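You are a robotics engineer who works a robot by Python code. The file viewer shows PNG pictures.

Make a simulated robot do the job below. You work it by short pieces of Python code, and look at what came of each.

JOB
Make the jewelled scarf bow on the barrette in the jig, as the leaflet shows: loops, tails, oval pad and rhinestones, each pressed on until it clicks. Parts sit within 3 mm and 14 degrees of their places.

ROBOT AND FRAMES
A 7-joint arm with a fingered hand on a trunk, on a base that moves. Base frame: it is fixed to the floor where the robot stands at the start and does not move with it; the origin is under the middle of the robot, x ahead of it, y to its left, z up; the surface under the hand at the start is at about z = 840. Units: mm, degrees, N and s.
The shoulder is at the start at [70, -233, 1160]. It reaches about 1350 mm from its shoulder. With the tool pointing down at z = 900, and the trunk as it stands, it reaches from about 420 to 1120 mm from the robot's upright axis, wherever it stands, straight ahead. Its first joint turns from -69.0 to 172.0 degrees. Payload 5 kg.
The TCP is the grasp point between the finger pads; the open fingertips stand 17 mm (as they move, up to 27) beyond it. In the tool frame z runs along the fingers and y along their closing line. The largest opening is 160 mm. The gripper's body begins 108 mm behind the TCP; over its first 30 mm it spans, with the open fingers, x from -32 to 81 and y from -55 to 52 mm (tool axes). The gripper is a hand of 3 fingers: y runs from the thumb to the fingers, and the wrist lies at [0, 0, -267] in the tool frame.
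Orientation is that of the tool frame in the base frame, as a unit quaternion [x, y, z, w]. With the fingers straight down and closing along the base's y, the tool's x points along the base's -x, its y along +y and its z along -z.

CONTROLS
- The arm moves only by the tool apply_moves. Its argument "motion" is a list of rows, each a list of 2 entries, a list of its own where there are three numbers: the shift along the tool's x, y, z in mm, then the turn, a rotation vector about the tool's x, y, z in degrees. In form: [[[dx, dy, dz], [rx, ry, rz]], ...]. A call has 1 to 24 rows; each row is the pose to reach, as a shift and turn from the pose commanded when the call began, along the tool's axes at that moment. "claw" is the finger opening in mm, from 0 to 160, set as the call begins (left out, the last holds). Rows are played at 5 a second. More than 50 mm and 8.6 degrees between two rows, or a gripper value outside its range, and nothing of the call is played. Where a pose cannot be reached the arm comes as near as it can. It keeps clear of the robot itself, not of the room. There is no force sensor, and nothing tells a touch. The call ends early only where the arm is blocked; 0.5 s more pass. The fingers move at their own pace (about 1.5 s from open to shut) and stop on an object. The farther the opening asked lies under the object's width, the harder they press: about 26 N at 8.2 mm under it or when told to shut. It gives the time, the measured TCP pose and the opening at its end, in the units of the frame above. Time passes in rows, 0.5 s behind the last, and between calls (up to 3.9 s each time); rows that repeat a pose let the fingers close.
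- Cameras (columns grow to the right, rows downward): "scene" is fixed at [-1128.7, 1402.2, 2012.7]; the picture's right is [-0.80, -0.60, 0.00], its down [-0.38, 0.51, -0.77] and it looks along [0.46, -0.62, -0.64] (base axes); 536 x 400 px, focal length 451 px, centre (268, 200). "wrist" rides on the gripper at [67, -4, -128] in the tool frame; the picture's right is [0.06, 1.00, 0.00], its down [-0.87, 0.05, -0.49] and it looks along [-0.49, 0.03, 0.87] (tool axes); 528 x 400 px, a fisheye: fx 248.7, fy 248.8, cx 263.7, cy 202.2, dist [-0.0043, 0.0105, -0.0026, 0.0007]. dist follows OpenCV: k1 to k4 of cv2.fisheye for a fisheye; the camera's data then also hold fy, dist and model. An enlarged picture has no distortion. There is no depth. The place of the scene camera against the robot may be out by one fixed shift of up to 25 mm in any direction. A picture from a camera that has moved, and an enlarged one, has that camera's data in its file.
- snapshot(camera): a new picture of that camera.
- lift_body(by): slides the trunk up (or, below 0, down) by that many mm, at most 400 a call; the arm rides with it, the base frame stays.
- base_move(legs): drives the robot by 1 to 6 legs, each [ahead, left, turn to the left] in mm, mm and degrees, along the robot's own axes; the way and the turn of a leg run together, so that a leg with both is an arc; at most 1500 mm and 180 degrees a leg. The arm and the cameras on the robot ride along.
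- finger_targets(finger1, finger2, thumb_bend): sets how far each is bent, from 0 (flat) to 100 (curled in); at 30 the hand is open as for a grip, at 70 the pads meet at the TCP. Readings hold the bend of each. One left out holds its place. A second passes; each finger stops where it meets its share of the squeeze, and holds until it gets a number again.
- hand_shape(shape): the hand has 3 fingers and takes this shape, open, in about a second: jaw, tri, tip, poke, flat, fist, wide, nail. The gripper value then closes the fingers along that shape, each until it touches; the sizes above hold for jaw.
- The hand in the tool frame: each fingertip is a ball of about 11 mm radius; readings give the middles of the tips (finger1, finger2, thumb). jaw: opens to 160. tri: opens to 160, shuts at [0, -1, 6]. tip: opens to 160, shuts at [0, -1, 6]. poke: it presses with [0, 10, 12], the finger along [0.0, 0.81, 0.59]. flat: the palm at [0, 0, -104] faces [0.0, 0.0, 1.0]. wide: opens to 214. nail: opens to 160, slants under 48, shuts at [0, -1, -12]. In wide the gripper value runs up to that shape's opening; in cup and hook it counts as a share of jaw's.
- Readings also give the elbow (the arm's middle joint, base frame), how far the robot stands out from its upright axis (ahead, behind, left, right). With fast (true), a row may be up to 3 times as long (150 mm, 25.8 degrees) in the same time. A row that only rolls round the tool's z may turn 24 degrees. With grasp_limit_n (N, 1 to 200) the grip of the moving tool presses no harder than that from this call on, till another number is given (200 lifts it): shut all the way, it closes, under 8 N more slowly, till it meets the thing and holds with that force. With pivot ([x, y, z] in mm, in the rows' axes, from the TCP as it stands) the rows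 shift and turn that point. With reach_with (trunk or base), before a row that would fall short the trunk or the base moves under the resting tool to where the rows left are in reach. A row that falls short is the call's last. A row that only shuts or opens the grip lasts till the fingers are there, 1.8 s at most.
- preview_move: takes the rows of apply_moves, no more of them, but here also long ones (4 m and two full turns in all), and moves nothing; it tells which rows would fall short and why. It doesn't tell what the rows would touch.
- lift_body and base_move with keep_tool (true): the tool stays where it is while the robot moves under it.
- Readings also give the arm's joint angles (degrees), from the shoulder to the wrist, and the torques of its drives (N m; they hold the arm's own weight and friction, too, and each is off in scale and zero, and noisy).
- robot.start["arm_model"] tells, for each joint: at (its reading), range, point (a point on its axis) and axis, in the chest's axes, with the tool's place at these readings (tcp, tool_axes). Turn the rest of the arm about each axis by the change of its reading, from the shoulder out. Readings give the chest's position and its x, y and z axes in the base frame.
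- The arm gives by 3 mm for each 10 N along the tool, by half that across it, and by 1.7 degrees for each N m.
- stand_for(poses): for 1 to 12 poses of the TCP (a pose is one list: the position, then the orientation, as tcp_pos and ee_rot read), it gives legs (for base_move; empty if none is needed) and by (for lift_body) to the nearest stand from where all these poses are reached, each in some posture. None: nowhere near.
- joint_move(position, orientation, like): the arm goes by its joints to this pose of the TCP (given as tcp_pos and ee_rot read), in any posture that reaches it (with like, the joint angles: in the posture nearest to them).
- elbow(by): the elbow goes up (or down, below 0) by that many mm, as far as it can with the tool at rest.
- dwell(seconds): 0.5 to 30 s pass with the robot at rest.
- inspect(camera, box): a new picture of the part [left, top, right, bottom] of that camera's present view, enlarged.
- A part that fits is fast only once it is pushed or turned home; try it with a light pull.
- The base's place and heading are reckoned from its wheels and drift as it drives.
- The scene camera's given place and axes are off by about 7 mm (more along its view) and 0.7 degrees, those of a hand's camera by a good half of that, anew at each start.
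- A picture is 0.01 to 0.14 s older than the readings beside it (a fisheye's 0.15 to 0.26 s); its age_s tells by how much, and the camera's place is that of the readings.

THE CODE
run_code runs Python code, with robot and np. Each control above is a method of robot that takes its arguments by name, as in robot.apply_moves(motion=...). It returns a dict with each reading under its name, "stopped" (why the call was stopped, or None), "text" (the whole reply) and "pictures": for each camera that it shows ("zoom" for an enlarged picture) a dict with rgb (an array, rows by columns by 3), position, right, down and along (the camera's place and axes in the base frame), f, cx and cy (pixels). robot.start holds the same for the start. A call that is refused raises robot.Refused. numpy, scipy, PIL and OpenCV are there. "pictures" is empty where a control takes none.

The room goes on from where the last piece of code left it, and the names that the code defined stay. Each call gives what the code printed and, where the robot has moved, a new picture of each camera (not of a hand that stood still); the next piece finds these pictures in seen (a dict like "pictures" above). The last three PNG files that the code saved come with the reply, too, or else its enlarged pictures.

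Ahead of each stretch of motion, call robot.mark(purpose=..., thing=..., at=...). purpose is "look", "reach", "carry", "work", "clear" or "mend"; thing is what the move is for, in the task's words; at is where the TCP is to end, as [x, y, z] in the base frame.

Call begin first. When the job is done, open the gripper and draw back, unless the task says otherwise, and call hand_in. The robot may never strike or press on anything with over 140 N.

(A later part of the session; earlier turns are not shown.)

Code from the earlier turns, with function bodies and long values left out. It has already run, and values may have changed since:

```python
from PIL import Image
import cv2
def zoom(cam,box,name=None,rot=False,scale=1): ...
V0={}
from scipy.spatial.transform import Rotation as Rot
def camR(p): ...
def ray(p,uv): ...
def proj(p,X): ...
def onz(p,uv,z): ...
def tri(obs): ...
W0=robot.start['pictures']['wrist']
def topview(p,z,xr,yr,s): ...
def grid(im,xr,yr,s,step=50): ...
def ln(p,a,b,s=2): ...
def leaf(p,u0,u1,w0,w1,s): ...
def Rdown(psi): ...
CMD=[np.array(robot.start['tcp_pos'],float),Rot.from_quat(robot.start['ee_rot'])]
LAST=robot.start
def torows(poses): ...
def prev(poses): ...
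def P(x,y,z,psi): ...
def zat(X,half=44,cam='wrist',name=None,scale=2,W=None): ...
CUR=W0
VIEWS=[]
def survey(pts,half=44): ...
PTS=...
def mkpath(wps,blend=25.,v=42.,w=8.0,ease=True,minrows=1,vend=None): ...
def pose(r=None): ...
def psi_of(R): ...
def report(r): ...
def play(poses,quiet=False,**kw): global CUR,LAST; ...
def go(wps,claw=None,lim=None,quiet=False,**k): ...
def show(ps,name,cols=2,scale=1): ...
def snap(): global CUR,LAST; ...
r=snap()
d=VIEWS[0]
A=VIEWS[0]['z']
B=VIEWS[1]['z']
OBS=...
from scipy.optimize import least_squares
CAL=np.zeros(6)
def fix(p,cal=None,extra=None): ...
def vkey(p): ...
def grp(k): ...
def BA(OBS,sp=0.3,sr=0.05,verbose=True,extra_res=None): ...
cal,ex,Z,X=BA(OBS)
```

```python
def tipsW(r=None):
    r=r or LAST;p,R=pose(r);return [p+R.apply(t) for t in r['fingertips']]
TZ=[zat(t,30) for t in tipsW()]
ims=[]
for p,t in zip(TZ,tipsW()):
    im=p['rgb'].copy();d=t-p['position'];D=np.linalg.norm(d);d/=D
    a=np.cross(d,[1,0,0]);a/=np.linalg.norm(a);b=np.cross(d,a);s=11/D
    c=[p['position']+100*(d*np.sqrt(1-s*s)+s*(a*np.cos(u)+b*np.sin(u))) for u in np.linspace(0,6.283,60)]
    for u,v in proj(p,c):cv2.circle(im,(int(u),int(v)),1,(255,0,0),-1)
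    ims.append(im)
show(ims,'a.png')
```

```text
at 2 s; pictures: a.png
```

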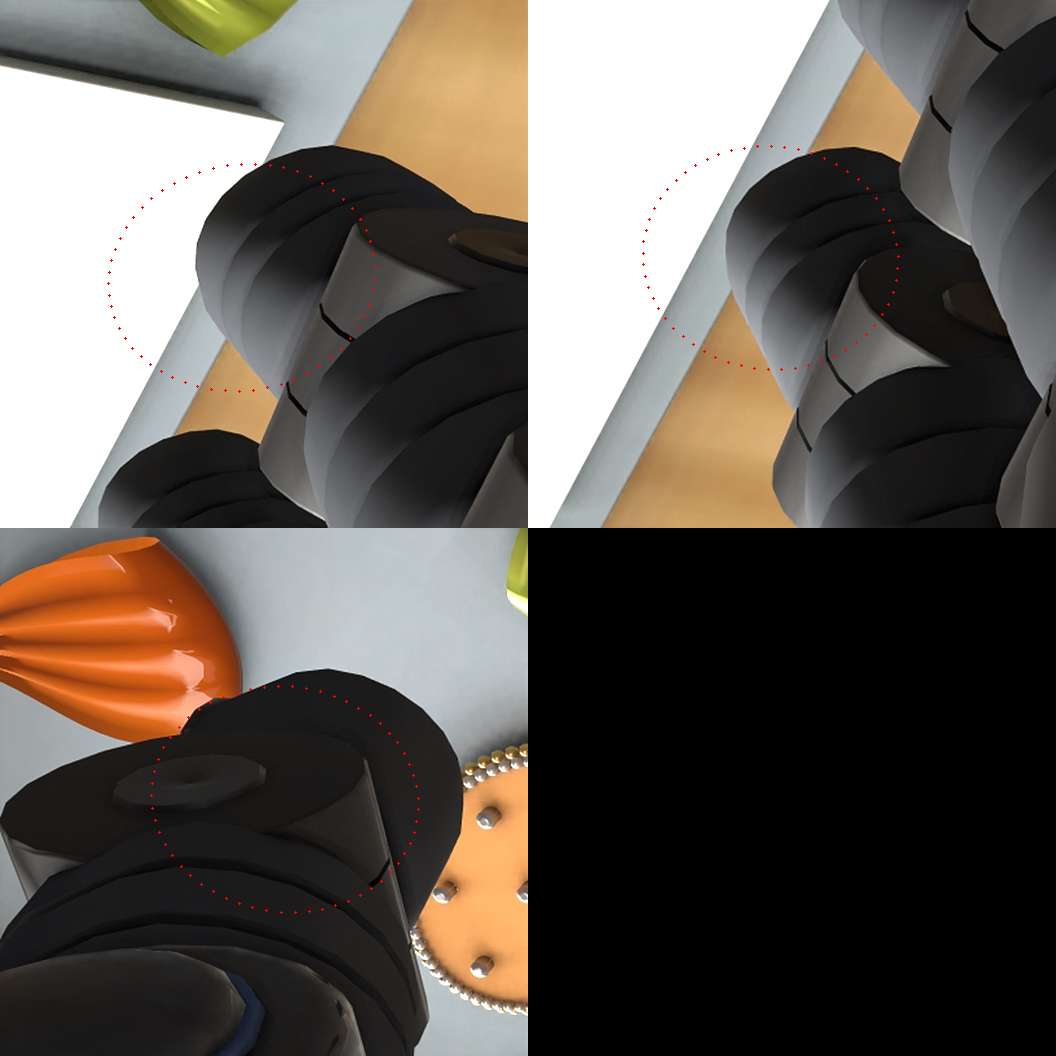

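```python
from scipy.ndimage import map_coordinates
def edgepts(im,c,a0,a1,r0,r1,n=25,sign=1):
    g=im.astype(float).max(2);out=[]
    for a in np.radians(np.linspace(a0,a1,n)):
        rs=np.arange(r0,r1,0.25);v=map_coordinates(g,[c[1]+rs*np.sin(a),c[0]+rs*np.cos(a)],order=1)
        dv=sign*(v[8:]-v[:-8]);i=np.argmax(dv)+4
        out.append((c[0]+rs[i]*np.cos(a),c[1]+rs[i]*np.sin(a)))
    return np.array(out)
E=[edgepts(TZ[0]['rgb'],(325,265),165,290,100,150),edgepts(TZ[1]['rgb'],(325,260),175,285,95,150),edgepts(TZ[2]['rgb'],(330,262),265,380,100,150)]
p_,R_=pose()
nomtips=[np.array(t,float) for t in ([15,91,6],[-15,91,6],[-0.2,-92.5,4.7])]
SIL=[(TZ[i],E[i],p_+R_.apply(nomtips[i]),i) for i in range(3)]
def silres(cal,rad,SIL):
    r=[]
    for p,e,c,i in SIL:
        q=fix(p,cal);r.append([np.linalg.norm(np.cross(ray(q,uv),c-q['position']))-rad[i] for uv in e])
    return r
def f(x):return np.r_[np.concatenate(silres(x[:6],x[6:9],SIL))/0.5,(x[:3]-cal[:3])/[.14,.22,.33],x[3:6]/4,(x[6:9]-11)/0.7]
s=least_squares(f,np.r_[cal,11,11,11]);print(np.round(s.x,2),[np.round(np.std(a),2) for a in silres(s.x[:6],s.x[6:],SIL)])
ims=[]
for p,e,t,i in SIL:
    p=fix(p,s.x[:6]);im=p['rgb'].copy();d=t-p['position'];D=np.linalg.norm(d);d/=D
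    a=np.cross(d,[1,0,0]);a/=np.linalg.norm(a);b=np.cross(d,a);s_=s.x[6+i]/D
    c=[p['position']+100*(d*np.sqrt(1-s_*s_)+s_*(a*np.cos(u)+b*np.sin(u))) for u in np.linspace(0,6.283,60)]
    for u,v in proj(p,c):cv2.circle(im,(int(u),int(v)),1,(255,0,0),-1)
    for u,v in e:cv2.circle(im,(int(u),int(v)),1,(0,255,0),-1)
    ims.append(im)
show(ims,'a.png')
RAD=s.x[6:9].copy()
cal,ex,Z,X=BA(OBS,extra_res=lambda c,X:np.concatenate(silres(c,RAD,SIL))/1.5)
```

```text
[-0.09 -0.69 -0.03 -3.21  0.36  3.04 10.93 10.63 11.67] [np.float64(0.27), np.float64(0.44), np.float64(0.24)]
cal [-0.11 -0.64 -0.06 -3.34  0.35  3.1 ] sd [0.13 0.13 0.14 0.53 0.45 0.59] rms 0.25008240488084477
{'c': (np.float64(896.3), np.float64(1.1)), 'eye': (np.float64(866.9), np.float64(1.1)), 'jig': (np.float64(871.3), np.float64(1.3)), 'low': (np.float64(875.6), np.float64(1.1)), 'padc': (np.float64(873.1), np.float64(1.8)), 'tray': (np.float64(861.2), np.float64(1.6)), 'up': (np.float64(891.3), np.float64(1.0)), 'w1': (np.float64(870.5), np.float64(1.4))}
(np.float64(399.3), np.float64(352.4), np.float64(1262.7)) [-0.02 -0.02  0.02  0.02 -0.05  0.11]
(np.float64(483.0), np.float64(181.7), np.float64(1161.1)) [ 0.    0.02 -0.02 -0.02  0.05 -0.11]
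at 2 s; pictures: a.png
```

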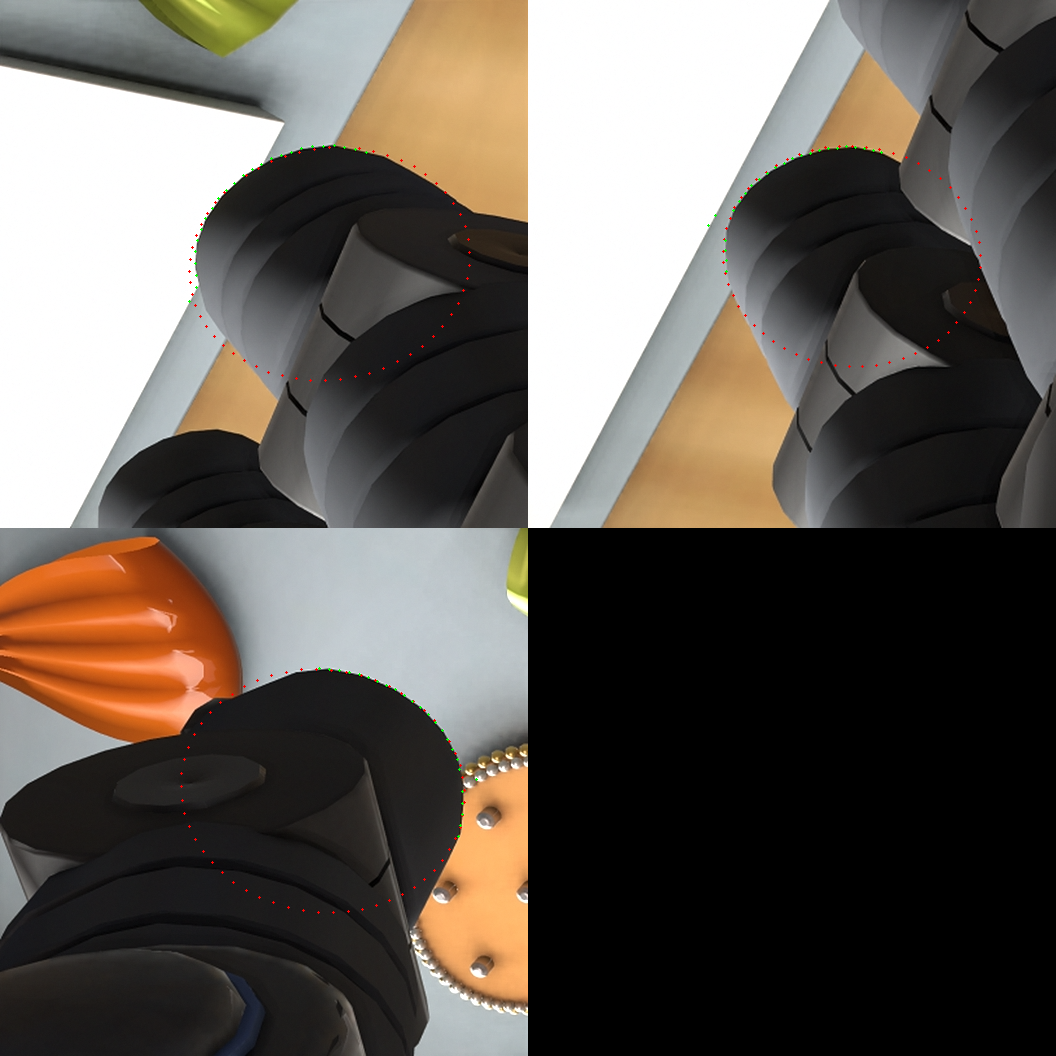

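```python
CAL=cal.copy()
for k in X:print(k,np.round(X[k],1))
Y1b=zat((555,145,870),40);DR2b=zat((610,35,870),40)
def ortho(p,c,az,z,u=(-15,85),w=(-40,40),s=8,step=10):
    a=np.radians(az);e1=np.array([np.cos(a),np.sin(a),0]);e2=np.array([-np.sin(a),np.cos(a),0])
    us=np.arange(u[0],u[1],1/s);ws=np.arange(w[1],w[0],-1/s);U,Wv=np.meshgrid(us,ws)
    Xx=np.r_[c[:2],z]+U.ravel()[:,None]*e1+Wv.ravel()[:,None]*e2
    uv=proj(fix(p),Xx).reshape(*U.shape,2).astype(np.float32)
    im=cv2.remap(p['rgb'],uv[...,0],uv[...,1],cv2.INTER_CUBIC)
    if step:
        ov=im.copy()
        for x in np.arange(np.ceil(u[0]/step)*step,u[1],step):
            i=int(round((x-u[0])*s));cv2.line(ov,(i,0),(i,im.shape[0]),(0,255,255),1)
        for y in np.arange(np.ceil(w[0]/step)*step,w[1],step):
            i=int(round((w[1]-y)*s));cv2.line(ov,(0,i),(im.shape[1],i),(0,255,255),1)
        im=cv2.addWeighted(im,0.6,ov,0.4,0)
        for x in np.arange(np.ceil(u[0]/step)*step,u[1],step):cv2.putText(im,'%d'%x,(int((x-u[0])*s)+2,12),0,0.4,(255,0,255),1)
        for y in np.arange(np.ceil(w[0]/step)*step,w[1],step):cv2.putText(im,'%d'%y,(2,int((w[1]-y)*s)-2),0,0.4,(255,0,255),1)
    return im
def side(p,c,az,off=0,u=(-15,85),zr=(850,900),s=8,step=10):
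    a=np.radians(az);e1=np.array([np.cos(a),np.sin(a),0]);e2=np.array([-np.sin(a),np.cos(a),0])
    us=np.arange(u[0],u[1],1/s);ws=np.arange(zr[1],zr[0],-1/s);U,Wv=np.meshgrid(us,ws)
    Xx=np.r_[c[:2],0]+off*e2+U.ravel()[:,None]*e1+Wv.ravel()[:,None]*np.array([0,0,1])
    uv=proj(fix(p),Xx).reshape(*U.shape,2).astype(np.float32)
    im=cv2.remap(p['rgb'],uv[...,0],uv[...,1],cv2.INTER_CUBIC)
    for x in np.arange(np.ceil(u[0]/step)*step,u[1],step):
        i=int(round((x-u[0])*s));cv2.line(im,(i,0),(i,im.shape[0]),(0,255,255),1);cv2.putText(im,'%d'%x,(i+2,12),0,0.4,(255,0,255),1)
    for y in np.arange(np.ceil(zr[0]/step)*step,zr[1],step):
        i=int(round((zr[1]-y)*s));cv2.line(im,(0,i),(im.shape[1],i),(0,255,255),1);cv2.putText(im,'%d'%y,(2,i-2),0,0.4,(255,0,255),1)
    return im
eDR2=onz(fix(B['dr2']),(780-528,786-528),866.9);print(eDR2)
show([ortho(Y1b,X['eY1'],203,870,s=6),ortho(A['y1'],X['eY1'],203,870,s=6),ortho(DR2b,eDR2,60,870,s=6),ortho(A['y2'],X['eY2'],-60,870,s=6)],'a.png')
show([ortho(B['p1'],X['eP1'],118,868,s=6),ortho(B['p2'],X['eP2'],-70,868,s=6),ortho(B['t1'],X['eT1'],-68,866,s=6),ortho(A['t1'],X['eT1'],-68,866,s=6)],'b.png')
```

```text
oR [615.4 330.8 875.6]
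dR [603.6 320.3 875.6]
yR [587.8 319.4 875.6]
tR [575.6 327.1 875.6]
tL [569.9 341.2 875.6]
yL [573.  355.2 875.6]
dL [584.8 365.3 875.6]
gR [591.9 331.7 891.3]
pR [603.9 336.7 891.3]
gL [584.7 349.3 891.3]
pL [596.7 354.1 891.3]
c [594.1 343.  896.3]
eY1 [588.4 156.3 866.9]
eP1 [624.6 187.6 866.9]
eY2 [463.5 294.6 866.9]
eG1 [448.6 321.7 866.9]
jig1 [694.1 282.9 871.3]
jig2 [622.9 456.5 871.3]
tray1 [665.2 494.6 861.2]
tray2 [588.9 -70.4 861.2]
eT1 [651.6 469.2 866.9]
eP2 [692.5 375.5 866.9]
padc [701.8 133.9 873.1]
w1 [539.  191.3 870.5]
[604.64229988  -2.36535609 866.9       ]
at 2 s; pictures: a.png, b.png
```

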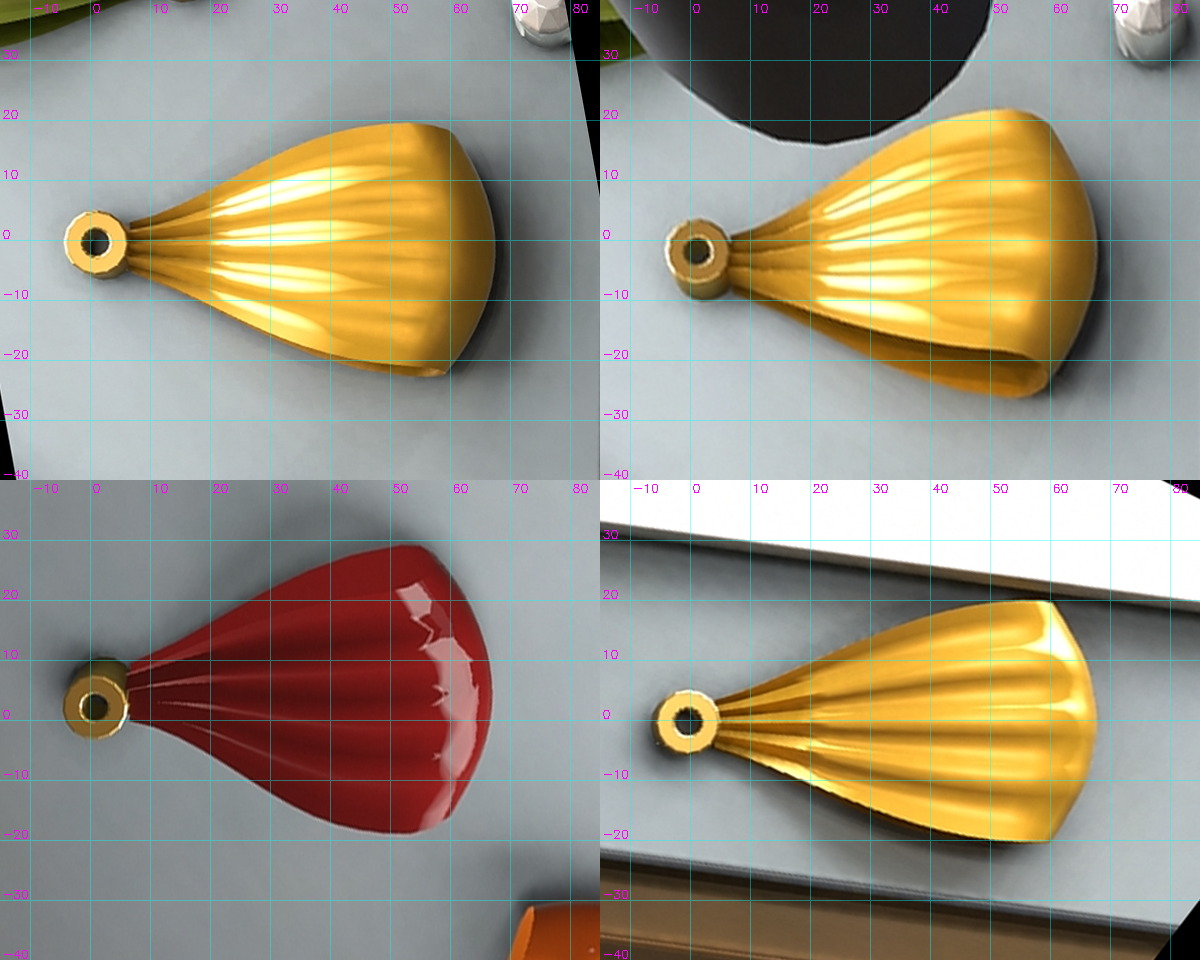

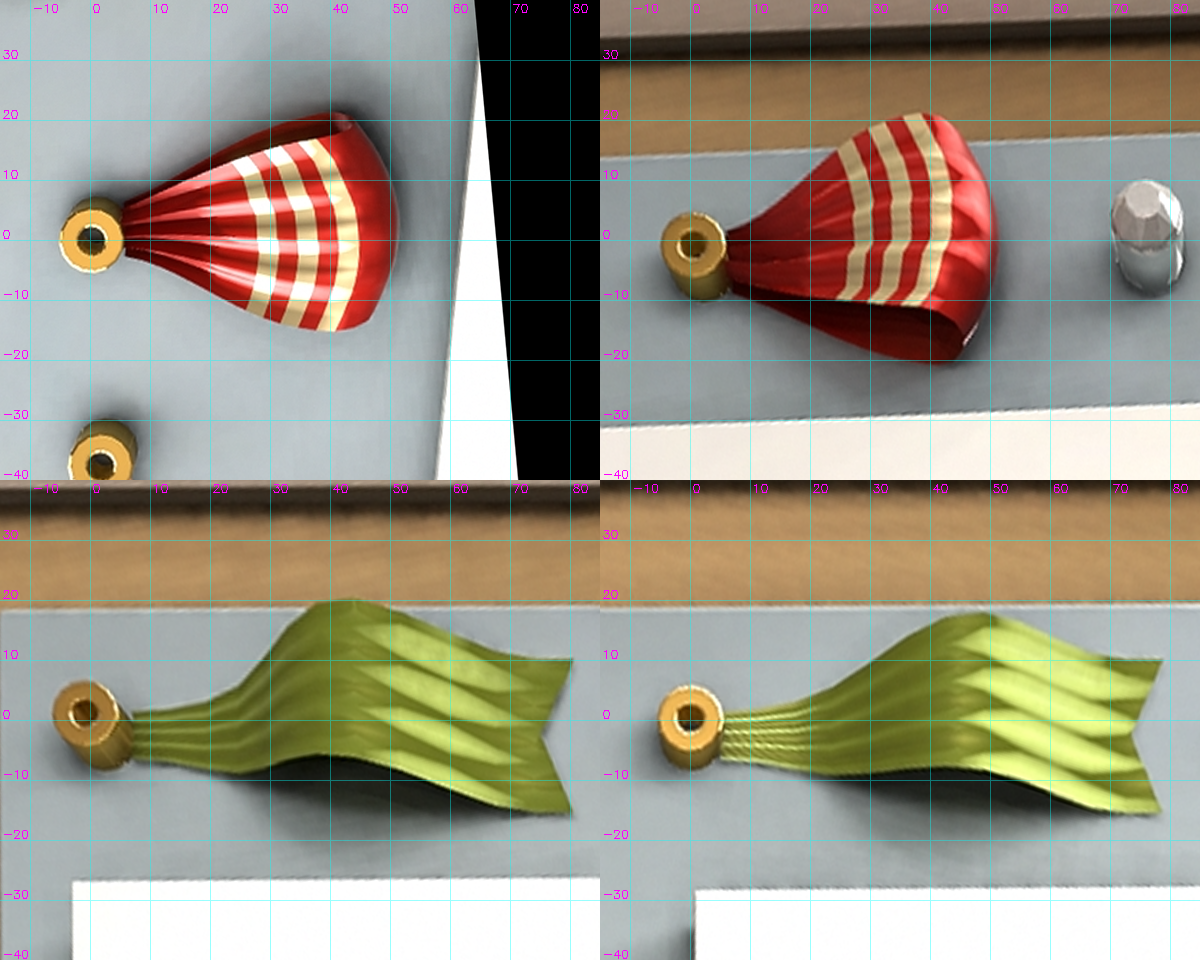

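```python
def U(az):a=np.radians(az);return np.array([np.cos(a),np.sin(a),0.])
def here():
    r=robot.snapshot(camera='wrist');global CUR;CUR=r['pictures']['wrist'];return CUR
g=eDR2+52*U(62)
robot.mark(purpose='reach',thing='dark red loop',at=[float(g[0]),float(g[1]),879])
r=go([P(600,90,975,234),P(g[0],g[1],925,242)],claw=58,blend=60)
here()
d=survey({'dr2':eDR2+30*U(62),'e':eDR2,'b1':(600,-55,865),'ys':(580,80,865),'o2':(700,25,865),'dr1':(770,62,865),'g2':(610,110,865),'pad':(702,134,870)},half=56)
print(d['z'].keys())
show([d['z'][k] for k in d['z']][:4],'a.png');show([d['z'][k] for k in d['z']][4:],'b.png')
```

```text
t 4.2 tcp [626.5  45.7 926.5] psi -118.0 err [-2.6  2.2  1.5] rot err [-0.06  0.1  -0.01] w 64.6 stop None
  tips [[15.2, 40.0, 6.3], [-15.6, 40.6, 6.0], [0.1, -46.0, 5.5]] bend [55.0, 55.0, 52.0]
  q [126.3, 13.7, -118.3, 116.3, -58.2, 23.5, 38.3] tq [41.18, 2.83, 14.79, -7.44, -0.41, 0.0, 0.07]
dict_keys(['dr2', 'e', 'b1', 'ys', 'o2', 'dr1', 'g2', 'pad'])
at 4 s; pictures: scene, wrist, a.png, b.png
```

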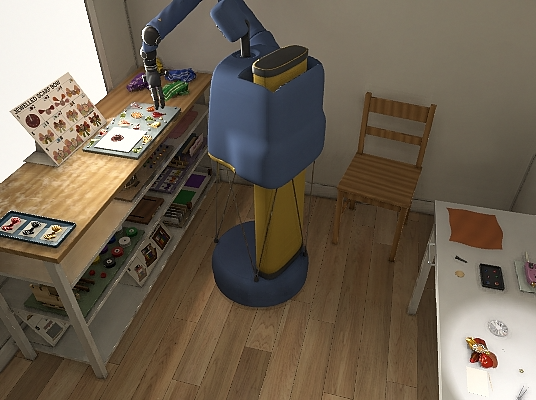

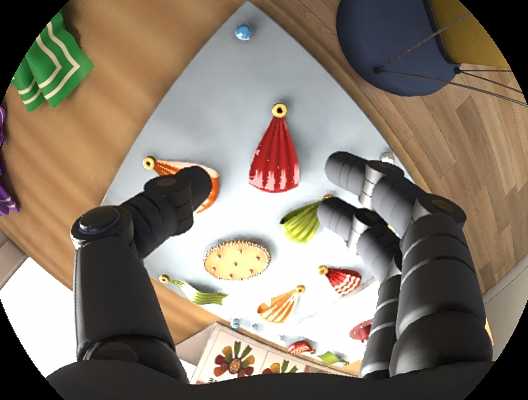

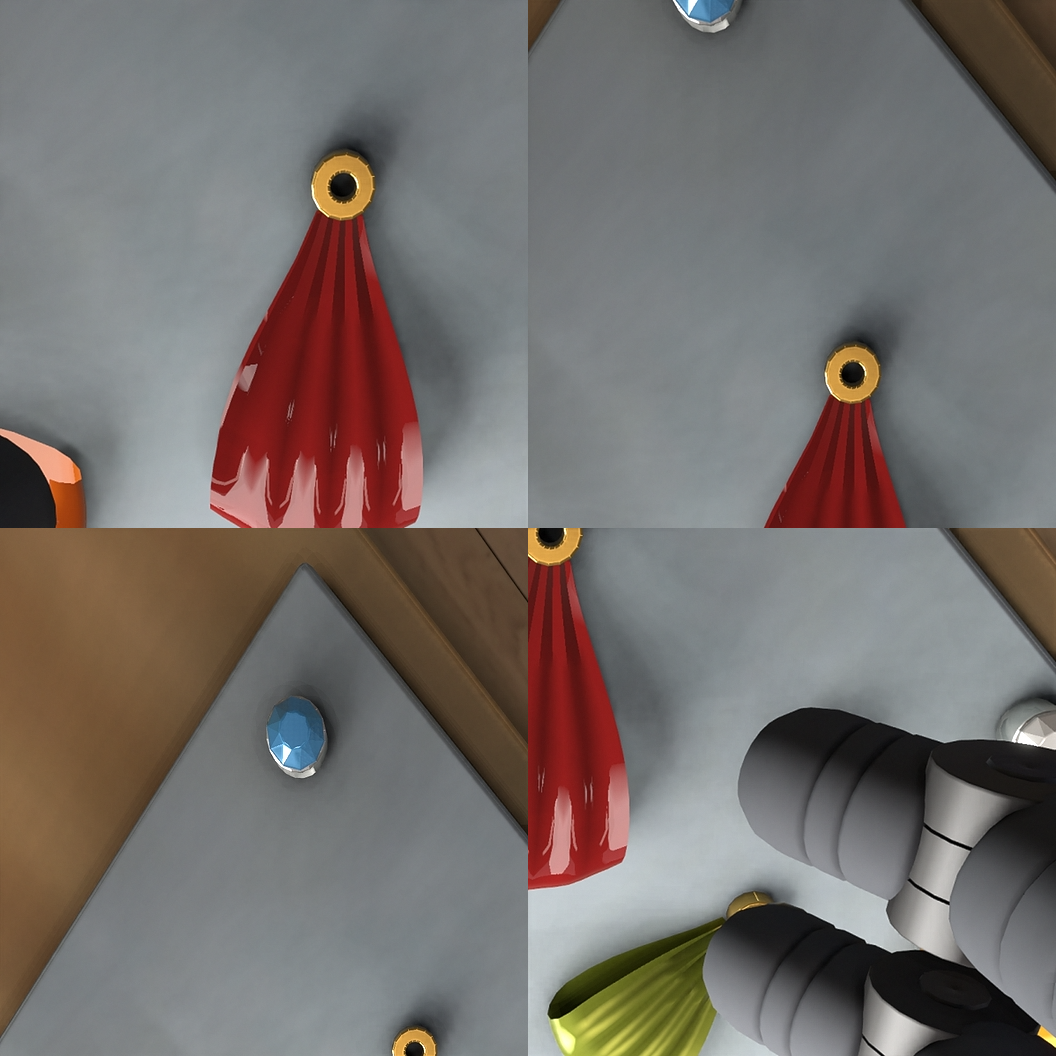

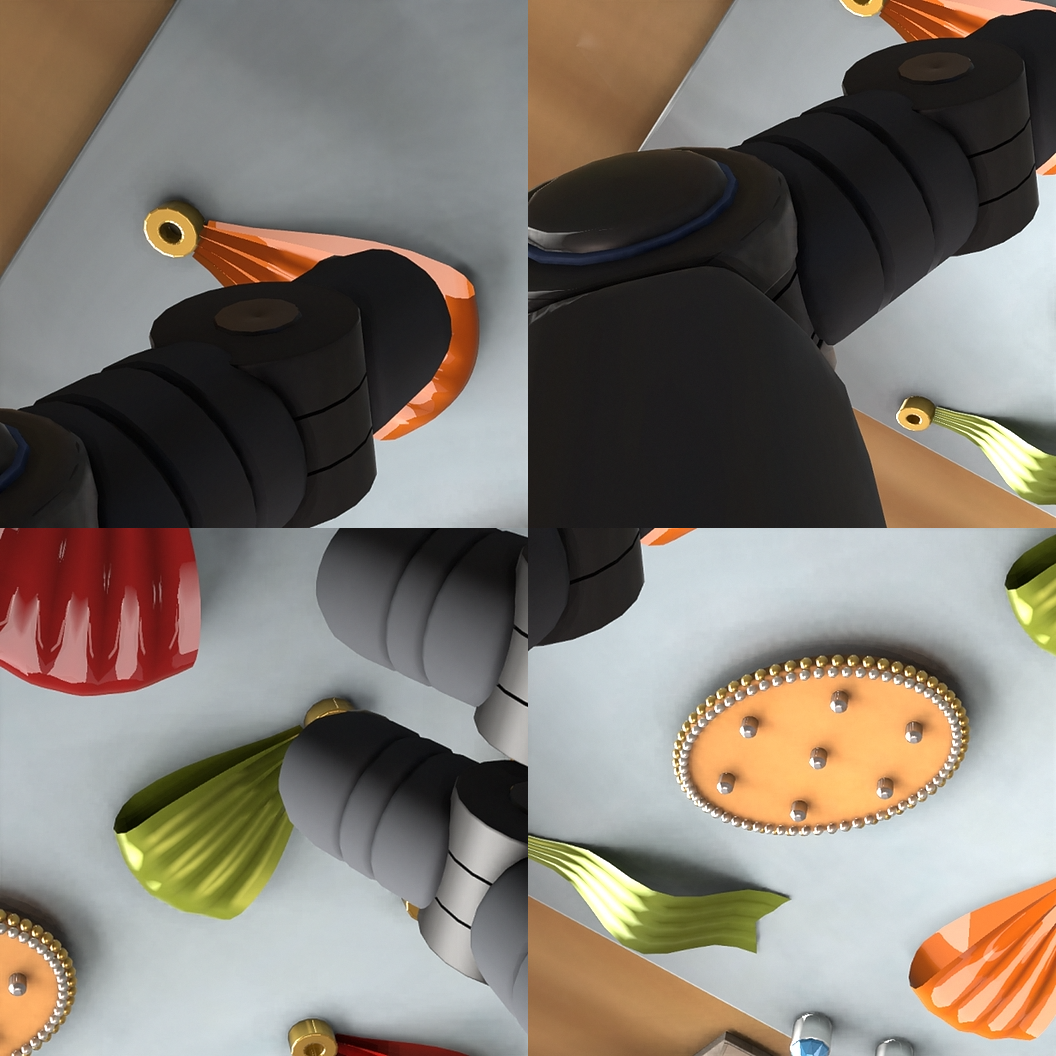

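```python
C=VIEWS[2]['z']
OBS['eD2']=[(B['dr2'],(780-528,786-528)),(C['dr2'],(342.5,186))]
OBS['tray2'].append((C['b1'],(304,563-528)))
OBS['padc'].append((C['pad'],(818-528,761-528)))
OBS['eT2']=[(A['pad'],(874-528,413)),(C['dr1'],(913-528,417))]
OBS['eO2']=[(C['o2'],(170,232))]
SILF=lambda c,X:np.concatenate(silres(c,RAD,SIL))/1.5
cal,ex,Z,X=BA(OBS,extra_res=SILF);CAL=cal.copy()
for k in ['c','dL','dR','eD2','eO2','eT2','padc']:print(k,np.round(X[k],1))
def eyefit(p,c0,z,rin=2.35,rout=5.2,search=2.0,axis=None):
    q=fix(p);im=p['rgb'].astype(float);g=cv2.GaussianBlur(im[...,0]*0.6+im[...,1]*0.6-im[...,2]*0.5,(0,0),0.7)
    a=np.linspace(0,2*np.pi,48,endpoint=False);cs=np.c_[np.cos(a),np.sin(a),0*a]
    if axis is not None: cs=Rot.align_vectors([axis],[[0,0,1]])[0].apply(cs)
    def val(c,r):uv=proj(q,c+cs*r);return map_coordinates(g,[uv[:,1],uv[:,0]],order=1,mode='nearest')
    def sc(c):
        di=val(c,rin+0.3)-val(c,rin-0.3);do=val(c,rout-0.3)-val(c,rout+0.3)
        return np.sqrt(np.clip(di,0,None)).mean()+0.7*np.sqrt(np.clip(do,0,None)).mean()
    c=np.r_[c0[:2],z]
    for rng,st in((search,0.25),(0.3,0.05)):
        cand=[c+[dx,dy,0] for dx in np.arange(-rng,rng+1e-6,st) for dy in np.arange(-rng,rng+1e-6,st)]
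        s=[sc(k) for k in cand];c=cand[int(np.argmax(s))]
    return c,max(s)
def draw(p,pts,col=(0,255,0),im=None,rad=1):
    im=p['rgb'].copy() if im is None else im
    for u,v in proj(fix(p),pts):
        if abs(u)<5000 and abs(v)<5000: cv2.circle(im,(int(round(u*16)),int(round(v*16))),int(rad*16),col,-1,cv2.LINE_AA,4)
    return im
def circ(c,r,n=24):a=np.linspace(0,2*np.pi,n,endpoint=False);return np.array(c)+np.c_[r*np.cos(a),r*np.sin(a),0*a]
ZE=Z['eye'];ZT=Z['tray']
e,s=eyefit(C['dr2'],X['eD2'],ZE);print(e,s)
Dz=zat(e+35*U(62),66)
im=draw(C['dr2'],np.r_[circ(e,2.35),circ(e,5.2)])
show([cv2.resize(im[130:250,280:400],(600,600),interpolation=cv2.INTER_CUBIC),ortho(Dz,e,62,ZE+3,s=6)],'a.png')
```

```text
cal [-0.3  -0.83 -0.08 -2.76 -0.18  2.89] sd [0.12 0.09 0.1  0.45 0.42 0.58] rms 5.809730844107621
{'c': (np.float64(895.8), np.float64(0.9)), 'eye': (np.float64(866.3), np.float64(0.8)), 'jig': (np.float64(870.8), np.float64(1.0)), 'low': (np.float64(875.0), np.float64(0.8)), 'padc': (np.float64(870.5), np.float64(0.8)), 'tray': (np.float64(859.3), np.float64(1.0)), 'up': (np.float64(890.7), np.float64(0.8)), 'w1': (np.float64(870.2), np.float64(1.3))}
(np.float64(399.3), np.float64(352.4), np.float64(1262.7)) [ 0.03 -0.    0.02 -0.07  0.1   0.02]
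(np.float64(483.0), np.float64(181.7), np.float64(1161.1)) [-0.06  0.03 -0.06  0.11 -0.13 -0.16]
(np.float64(598.9), np.float64(-15.0), np.float64(1053.7)) [ 0.04 -0.03  0.04 -0.04  0.03  0.14]
c [595.2 342.7 895.8]
dL [585.9 365.1 875. ]
dR [604.7 319.9 875. ]
eD2 [605.   13.6 866.3]
eO2 [722.3   4.1 866.3]
eT2 [799.8 126.9 866.3]
padc [704.7 132.1 870.5]
[605.25120754  13.94643084 866.30814279] 18.1480441969972
at 4 s; pictures: a.png
```

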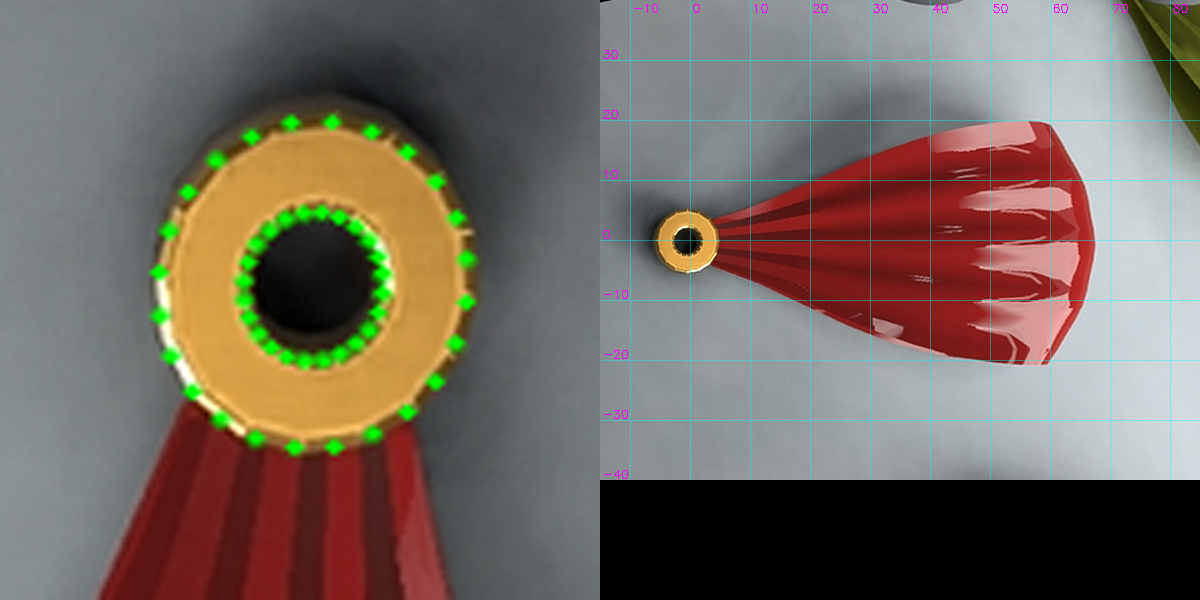

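```python
for k,o in OBS.items():
    print(k,[np.round(onz(fix(p),uv,X[k][2])[:2],1).tolist() for p,uv in o])
for n,p in [('Bdr2',B['dr2']),('Cdr2',C['dr2']),('Ce',C['e']),('Cb1',C['b1']),('DR2b',DR2b)]:print(n,p['position'],p['f'],p['cx'],p['cy'])
print(onz(fix(CUR),(279,110),ZE),onz(fix(VIEWS[1]['W']),(100,90),ZE),onz(fix(C['e']),(324,372),ZE))
xr=(520,760);yr=(-100,140)
show([grid(topview(fix(p),ZE,xr,yr,2.2),xr,yr,2.2) for p in (W0,VIEWS[1]['W'],CUR)],'a.png')
```

```text
oR [[616.6, 330.1], [616.6, 331.1]]
dR [[604.9, 319.6], [604.7, 320.6]]
yR [[588.9, 318.8], [588.9, 319.7]]
tR [[576.8, 326.5], [576.6, 327.5]]
tL [[571.1, 340.5], [570.8, 341.6]]
yL [[574.1, 354.6], [574.1, 355.7]]
dL [[586.0, 364.7], [585.8, 365.9]]
gR [[592.9, 331.1], [592.9, 332.1]]
pR [[605.1, 336.1], [604.9, 337.2]]
gL [[585.7, 348.6], [585.8, 349.8]]
pL [[597.7, 353.5], [597.8, 354.7]]
c [[595.1, 342.3], [595.2, 343.4]]
eY1 [[589.2, 155.0], [589.5, 156.1]]
eP1 [[626.2, 186.0], [625.7, 187.4]]
eY2 [[464.4, 294.1], [464.1, 294.7]]
eG1 [[449.3, 321.3], [449.3, 321.7]]
jig1 [[695.5, 281.8], [696.0, 283.2]]
jig2 [[624.3, 456.1], [624.1, 457.2]]
tray1 [[667.3, 494.6], [667.9, 497.3]]
tray2 [[590.6, -74.6], [590.3, -72.9], [590.1, -74.3]]
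eT1 [[653.0, 468.8], [653.2, 470.2]]
eP2 [[694.3, 374.6], [694.4, 376.4]]
padc [[705.0, 131.0], [705.2, 133.1], [704.3, 131.5]]
w1 [[539.5, 190.3], [539.8, 191.2]]
eD2 [[605.4, -3.2], [605.1, 13.8]]
eT2 [[799.1, 128.1], [799.3, 125.7]]
eO2 [[722.2, 3.9]]
Bdr2 [ 483.   181.7 1161.1] 737.7 875.7 681.0
Cdr2 [ 598.9  -15.  1053.7] 1035.1 272.2 587.1
Ce [ 598.9  -15.  1053.7] 906.5 262.4 724.6
Cb1 [ 598.9  -15.  1053.7] 726.1 364.7 804.5
DR2b [ 483.   181.7 1161.1] 855.3 939.2 697.4
[605.54369719  13.32657934 866.30814279] [604.04244172  -3.26150068 866.30814279] [605.03357624  13.60879314 866.30814279]
at 4 s; pictures: a.png
```

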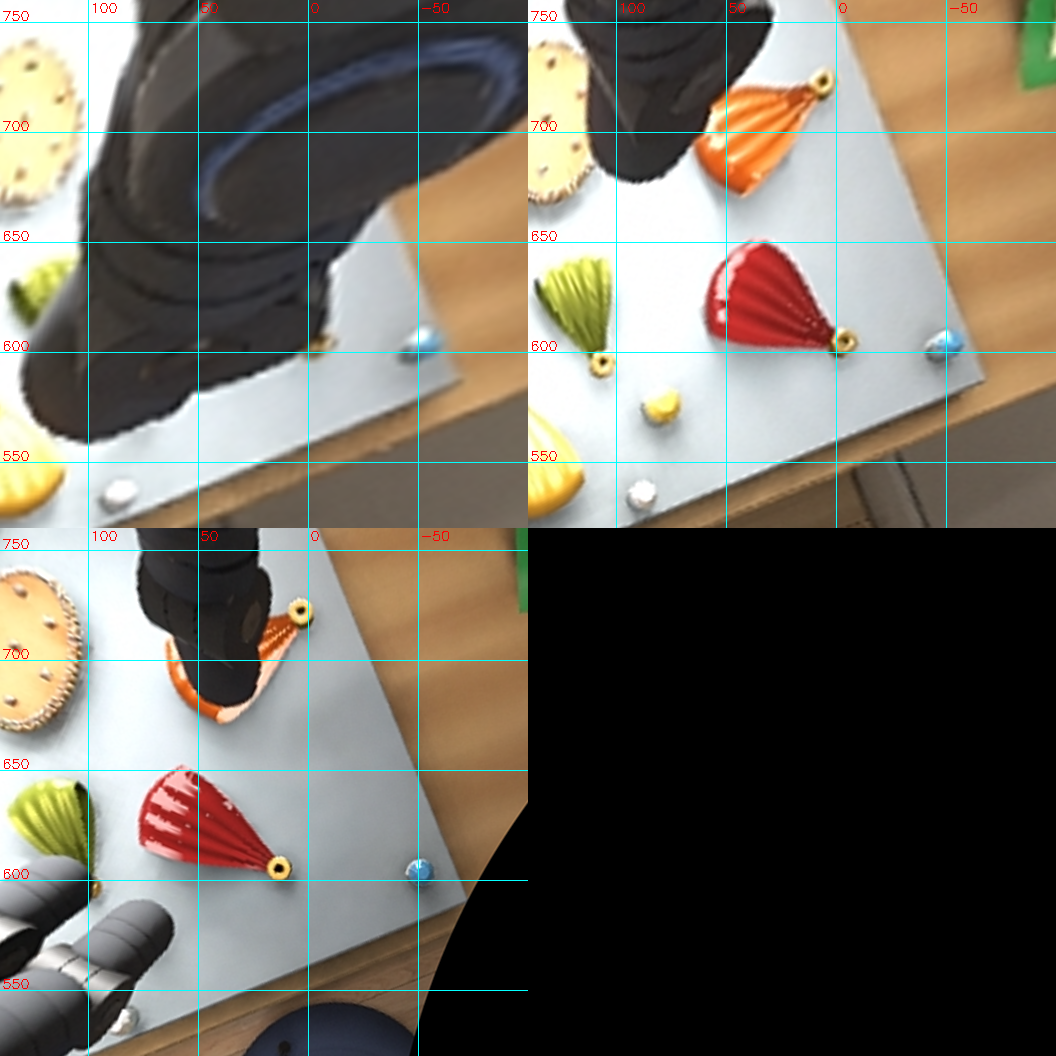

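```python
del OBS['eD2']
OBS['eO2'].append((B['o2'],tuple(proj(fix(B['o2']),[722.2,4.5,866.5])[0])))
im=draw(B['o2'],[[722.2,4.5,866.5]])
OBS['eO2'].pop()
# refine eyelet observations automatically
for k in [k for k in OBS if k[0]=='e']:
    new=[]
    for p,uv in OBS[k]:
        c,s=eyefit(p,onz(fix(p),uv,ZE),ZE,search=1.0);u2=proj(fix(p),c)[0];print(k,np.round(u2-uv,1),round(s,1));new.append((p,tuple(u2)))
    OBS[k]=new
c,s=eyefit(B['o2'],[722.2,4.5],ZE);OBS['eO2'].append((B['o2'],tuple(proj(fix(B['o2']),c)[0])))
cal,ex,Z,X=BA(OBS,extra_res=SILF);CAL=cal.copy();ZE=Z['eye'];ZT=Z['tray']
for k in ['c','dL','dR','eO2','eT2','padc']:print(k,np.round(X[k],1))
here();Dz=zat(e+35*U(62),66)
e,s=eyefit(Dz,e,ZE);print(e,s)
show([ortho(Dz,e,62,ZE+3,s=6)],'a.png')
```

```text
eY1 [-0.9  1. ] 10.7
eY1 [-0.4 -0.2] 17.5
eP1 [0.5 0.3] 9.7
eP1 [-0.   2.1] 15.2
eY2 [-1.4  0.6] 17.1
eY2 [-1.9  0.8] 14.4
eG1 [-1.2  0.5] 17.1
eG1 [-0.6  0.7] 13.1
eT1 [-0.6  0.4] 12.4
eT1 [-0.5  0.3] 8.8
eP2 [-0.3  0.3] 10.6
eP2 [-1.4 -0.1] 10.7
eT2 [1.3 2.1] 6.0
eT2 [-0.3  1.8] 13.6
eO2 [-0.1  0.6] 16.9
cal [-0.2  -0.8  -0.03 -2.94  0.02  2.82] sd [0.11 0.09 0.1  0.45 0.39 0.58] rms 0.27310717930418676
{'c': (np.float64(894.4), np.float64(0.9)), 'eye': (np.float64(864.7), np.float64(0.7)), 'jig': (np.float64(869.1), np.float64(1.0)), 'low': (np.float64(873.5), np.float64(0.8)), 'padc': (np.float64(870.4), np.float64(0.7)), 'tray': (np.float64(858.7), np.float64(0.9)), 'up': (np.float64(889.3), np.float64(0.8)), 'w1': (np.float64(868.4), np.float64(1.2))}
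(np.float64(399.3), np.float64(352.4), np.float64(1262.7)) [ 0.03 -0.02  0.02 -0.07  0.24  0.1 ]
(np.float64(483.0), np.float64(181.7), np.float64(1161.1)) [-0.07  0.01 -0.05  0.09 -0.57 -0.27]
(np.float64(598.9), np.float64(-15.0), np.float64(1053.7)) [ 0.02 -0.01  0.02 -0.02  0.2   0.15]
c [595.5 342.8 894.4]
dL [586.2 365.3 873.5]
dR [605.1 319.9 873.5]
eO2 [723.5   4.3 864.7]
eT2 [801.5 127.8 864.7]
padc [704.4 131.7 870.4]
[605.25120754  14.04643084 864.65292907] 18.01062475451391
at 4 s; pictures: a.png
```

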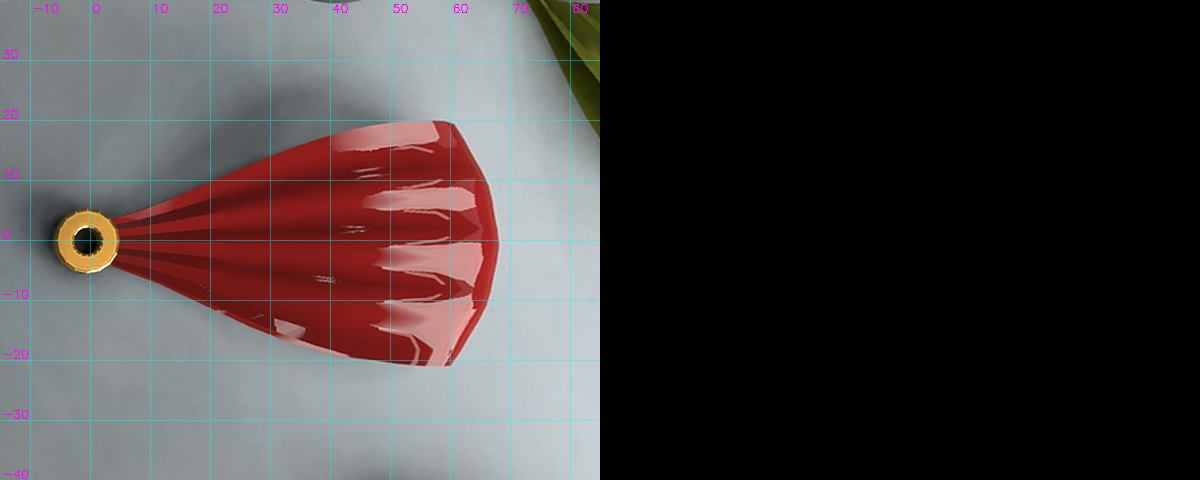

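```python
def ball(p,t,r,im=None,col=(255,0,0)):
    q=fix(p);d=t-q['position'];D=np.linalg.norm(d);d/=D
    a=np.cross(d,[1,0,0]);a/=np.linalg.norm(a);b=np.cross(d,a);s_=r/D
    return draw(p,[q['position']+100*(d*np.sqrt(1-s_*s_)+s_*(a*np.cos(u)+b*np.sin(u))) for u in np.linspace(0,6.283,60)],col,im)
Fz=zoom('wrist',[150,110,400,270]);im=None
for t,rr in zip(tipsW(),(11,11,11.7)):im=ball(Fz,t,rr,im)
Image.fromarray(im).resize((1056,int(im.shape[0]*2))).save('a.png')
def tipsat(g,psi,op):
    R=Rdown(psi);return [np.array(g)+R.apply(t) for t in ([15,op/2+11,6],[-15,op/2+11,6],[0,-op/2-12,5])]
def foot(views,g,psi,op,z,name,s=4,half=60):
    xr=(g[0]-half,g[0]+half);yr=(g[1]-half,g[1]+half);ims=[]
    for p in views:
        im=topview(fix(p),z,xr,yr,s)
        for t,rr in zip(tipsat(g,psi,op),(11,11,11.7)):cv2.circle(im,(int((yr[1]-t[1])*s),int((xr[1]-t[0])*s)),int(rr*s),(255,0,255),1)
        ims.append(im)
    show(ims,name)
g=e+52*U(61.5)
foot([zoom('wrist',[170,90,370,260]),VIEWS[1]['W']],g,241.5,45,868,'b.png')
```

```text
at 4 s; pictures: a.png, b.png
```

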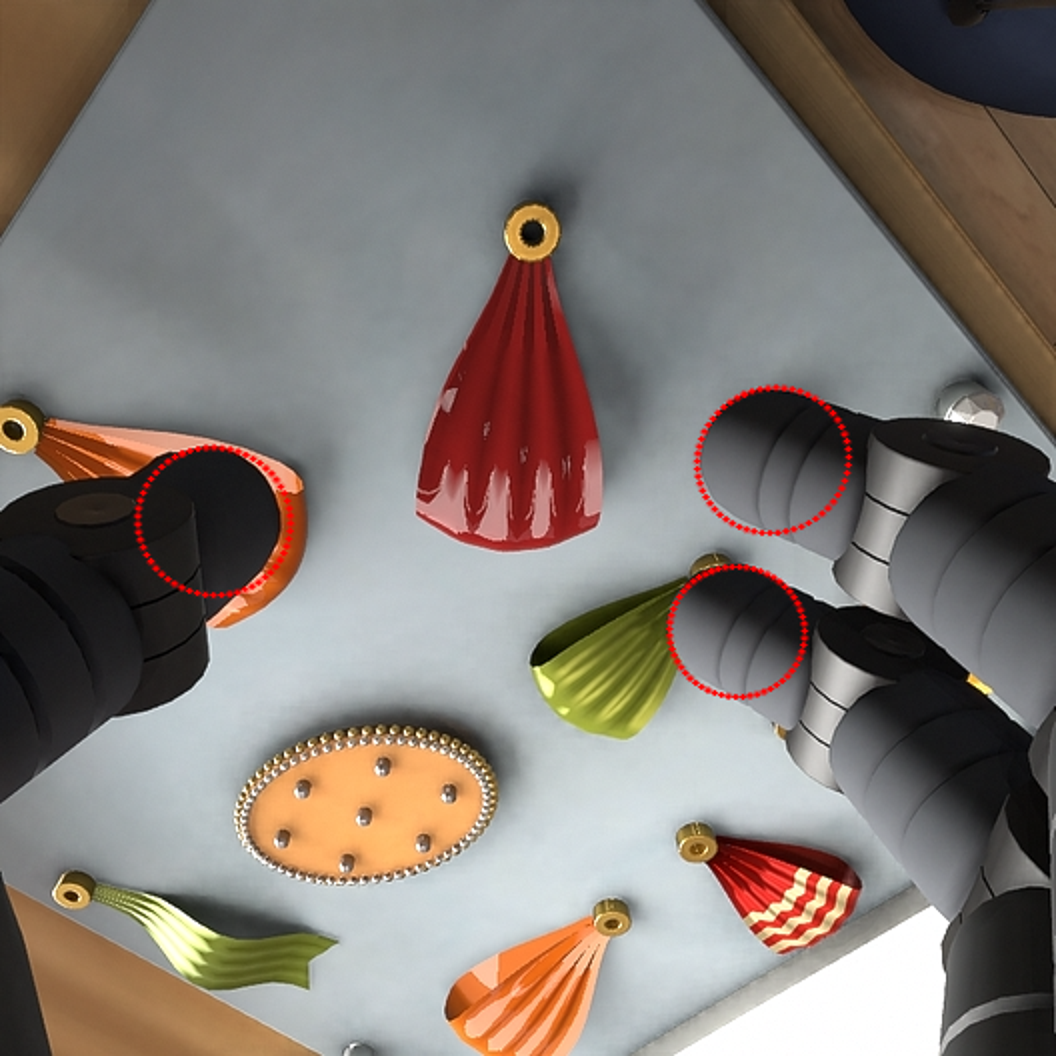

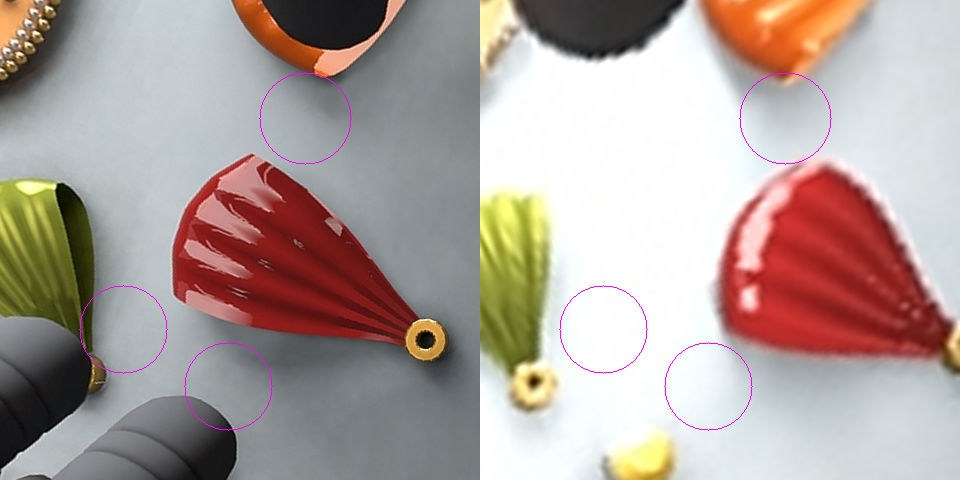

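```python
def err():
    p,R=pose();return p-CMD[0]
def goc(wps,**k):
    e_=err();return go([(p-e_,R) for p,R in wps],**k)
g=e+51*U(61.5)
r=goc([P(g[0],g[1],896,241.5)],claw=44,v=15,minrows=3)
here()
Fz=zoom('wrist',[170,100,370,270]);im=None
for t,rr in zip(tipsW(),(11,11,11.7)):im=ball(Fz,t,rr,im)
Image.fromarray(im).resize((1056,int(im.shape[0]*2))).save('a.png')
e2,s=eyefit(zat(e),e,ZE);print(e2,s,g)
```

```text
t 5.6 tcp [630.9  59.4 896.7] psi -118.4 err [-1.2  2.7  2.2] rot err [ 0.    0.   -0.09] w 42.8 stop None
  tips [[14.7, 31.6, 7.5], [-15.3, 31.7, 6.8], [-0.7, -33.8, 5.2]] bend [59.0, 59.0, 59.0]
  q [123.6, 12.1, -118.7, 115.1, -57.8, 21.0, 39.1] tq [44.38, 2.85, 14.0, -6.87, -0.41, 0.06, 0.05]
[603.20120754  14.79643084 864.65292907] 0.9875962822638887 [629.58630431  58.86610358 864.65292907]
at 6 s; pictures: scene, wrist, a.png
```

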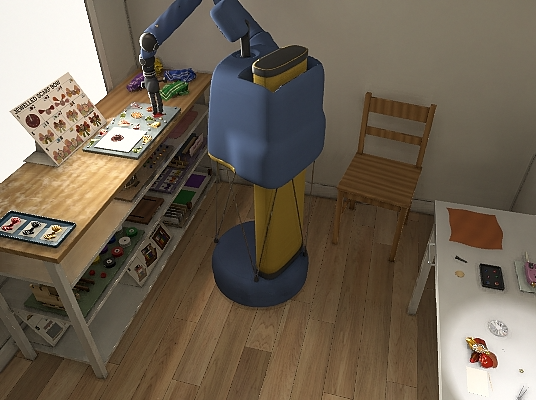

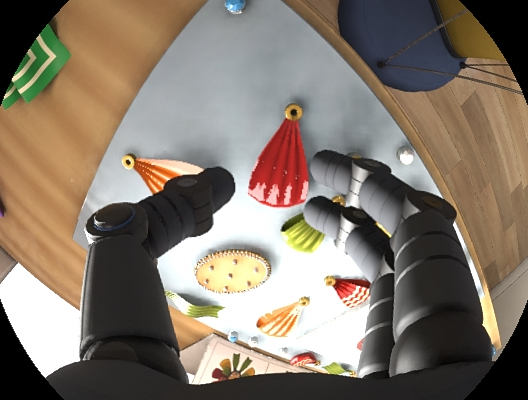

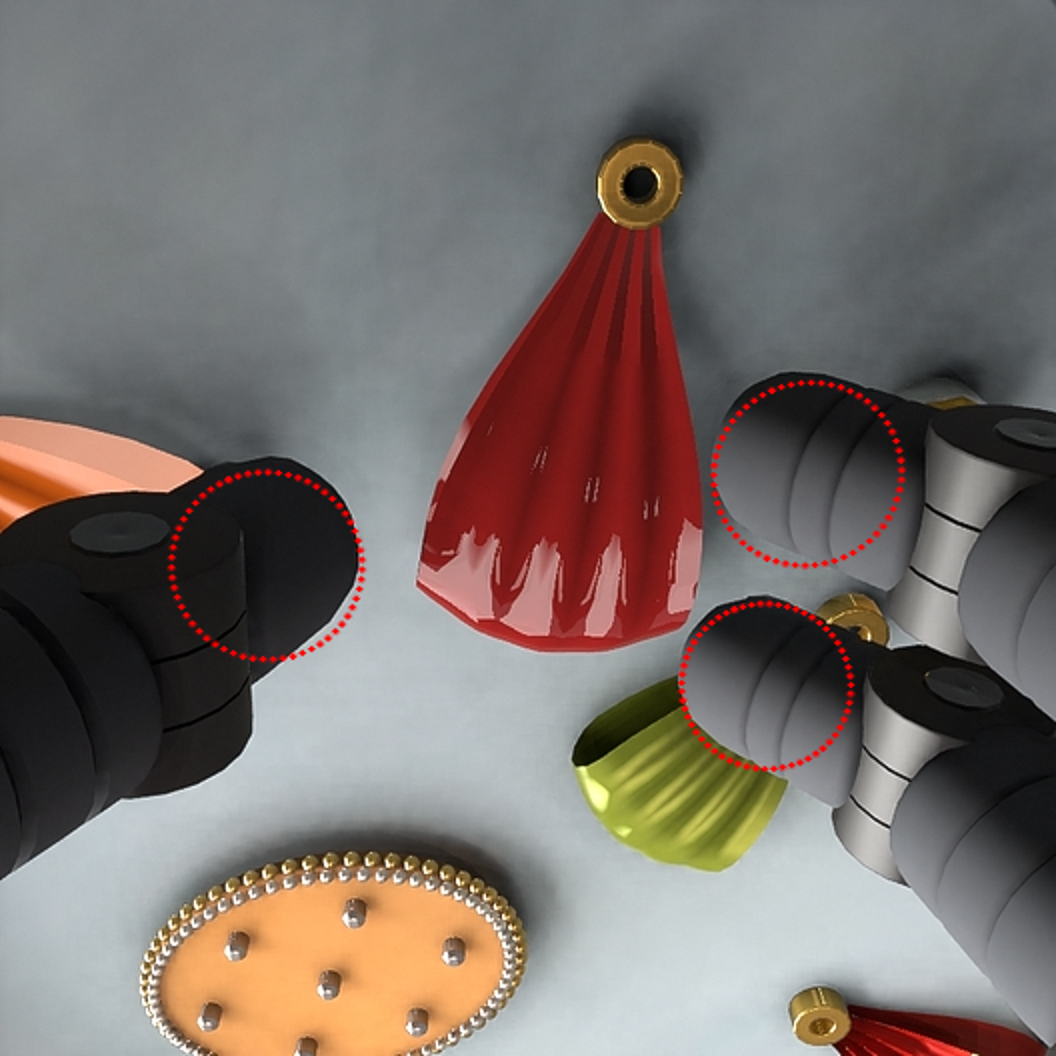

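```python
c=onz(fix(Fz),(640/2,184/2),ZE);print(c)
ez=zat(c);e2,s=eyefit(ez,c,ZE);print(e2,s)
print('pad',onz(fix(Fz),(329/2,987/2),Z['padc']),'O2',onz(fix(CUR),(128,161),ZE))
show([ortho(Fz,e2,62,ZE+3,s=6),ez],'a.png')
```

```text
[601.17603885  26.53976225 864.65292907]
[601.27603885  26.58976225 864.65292907] 15.030283243863293
pad [703.54757094 130.6097072  870.35969774] O2 [722.94841547   2.87086044 864.65292907]
at 6 s; pictures: a.png
```

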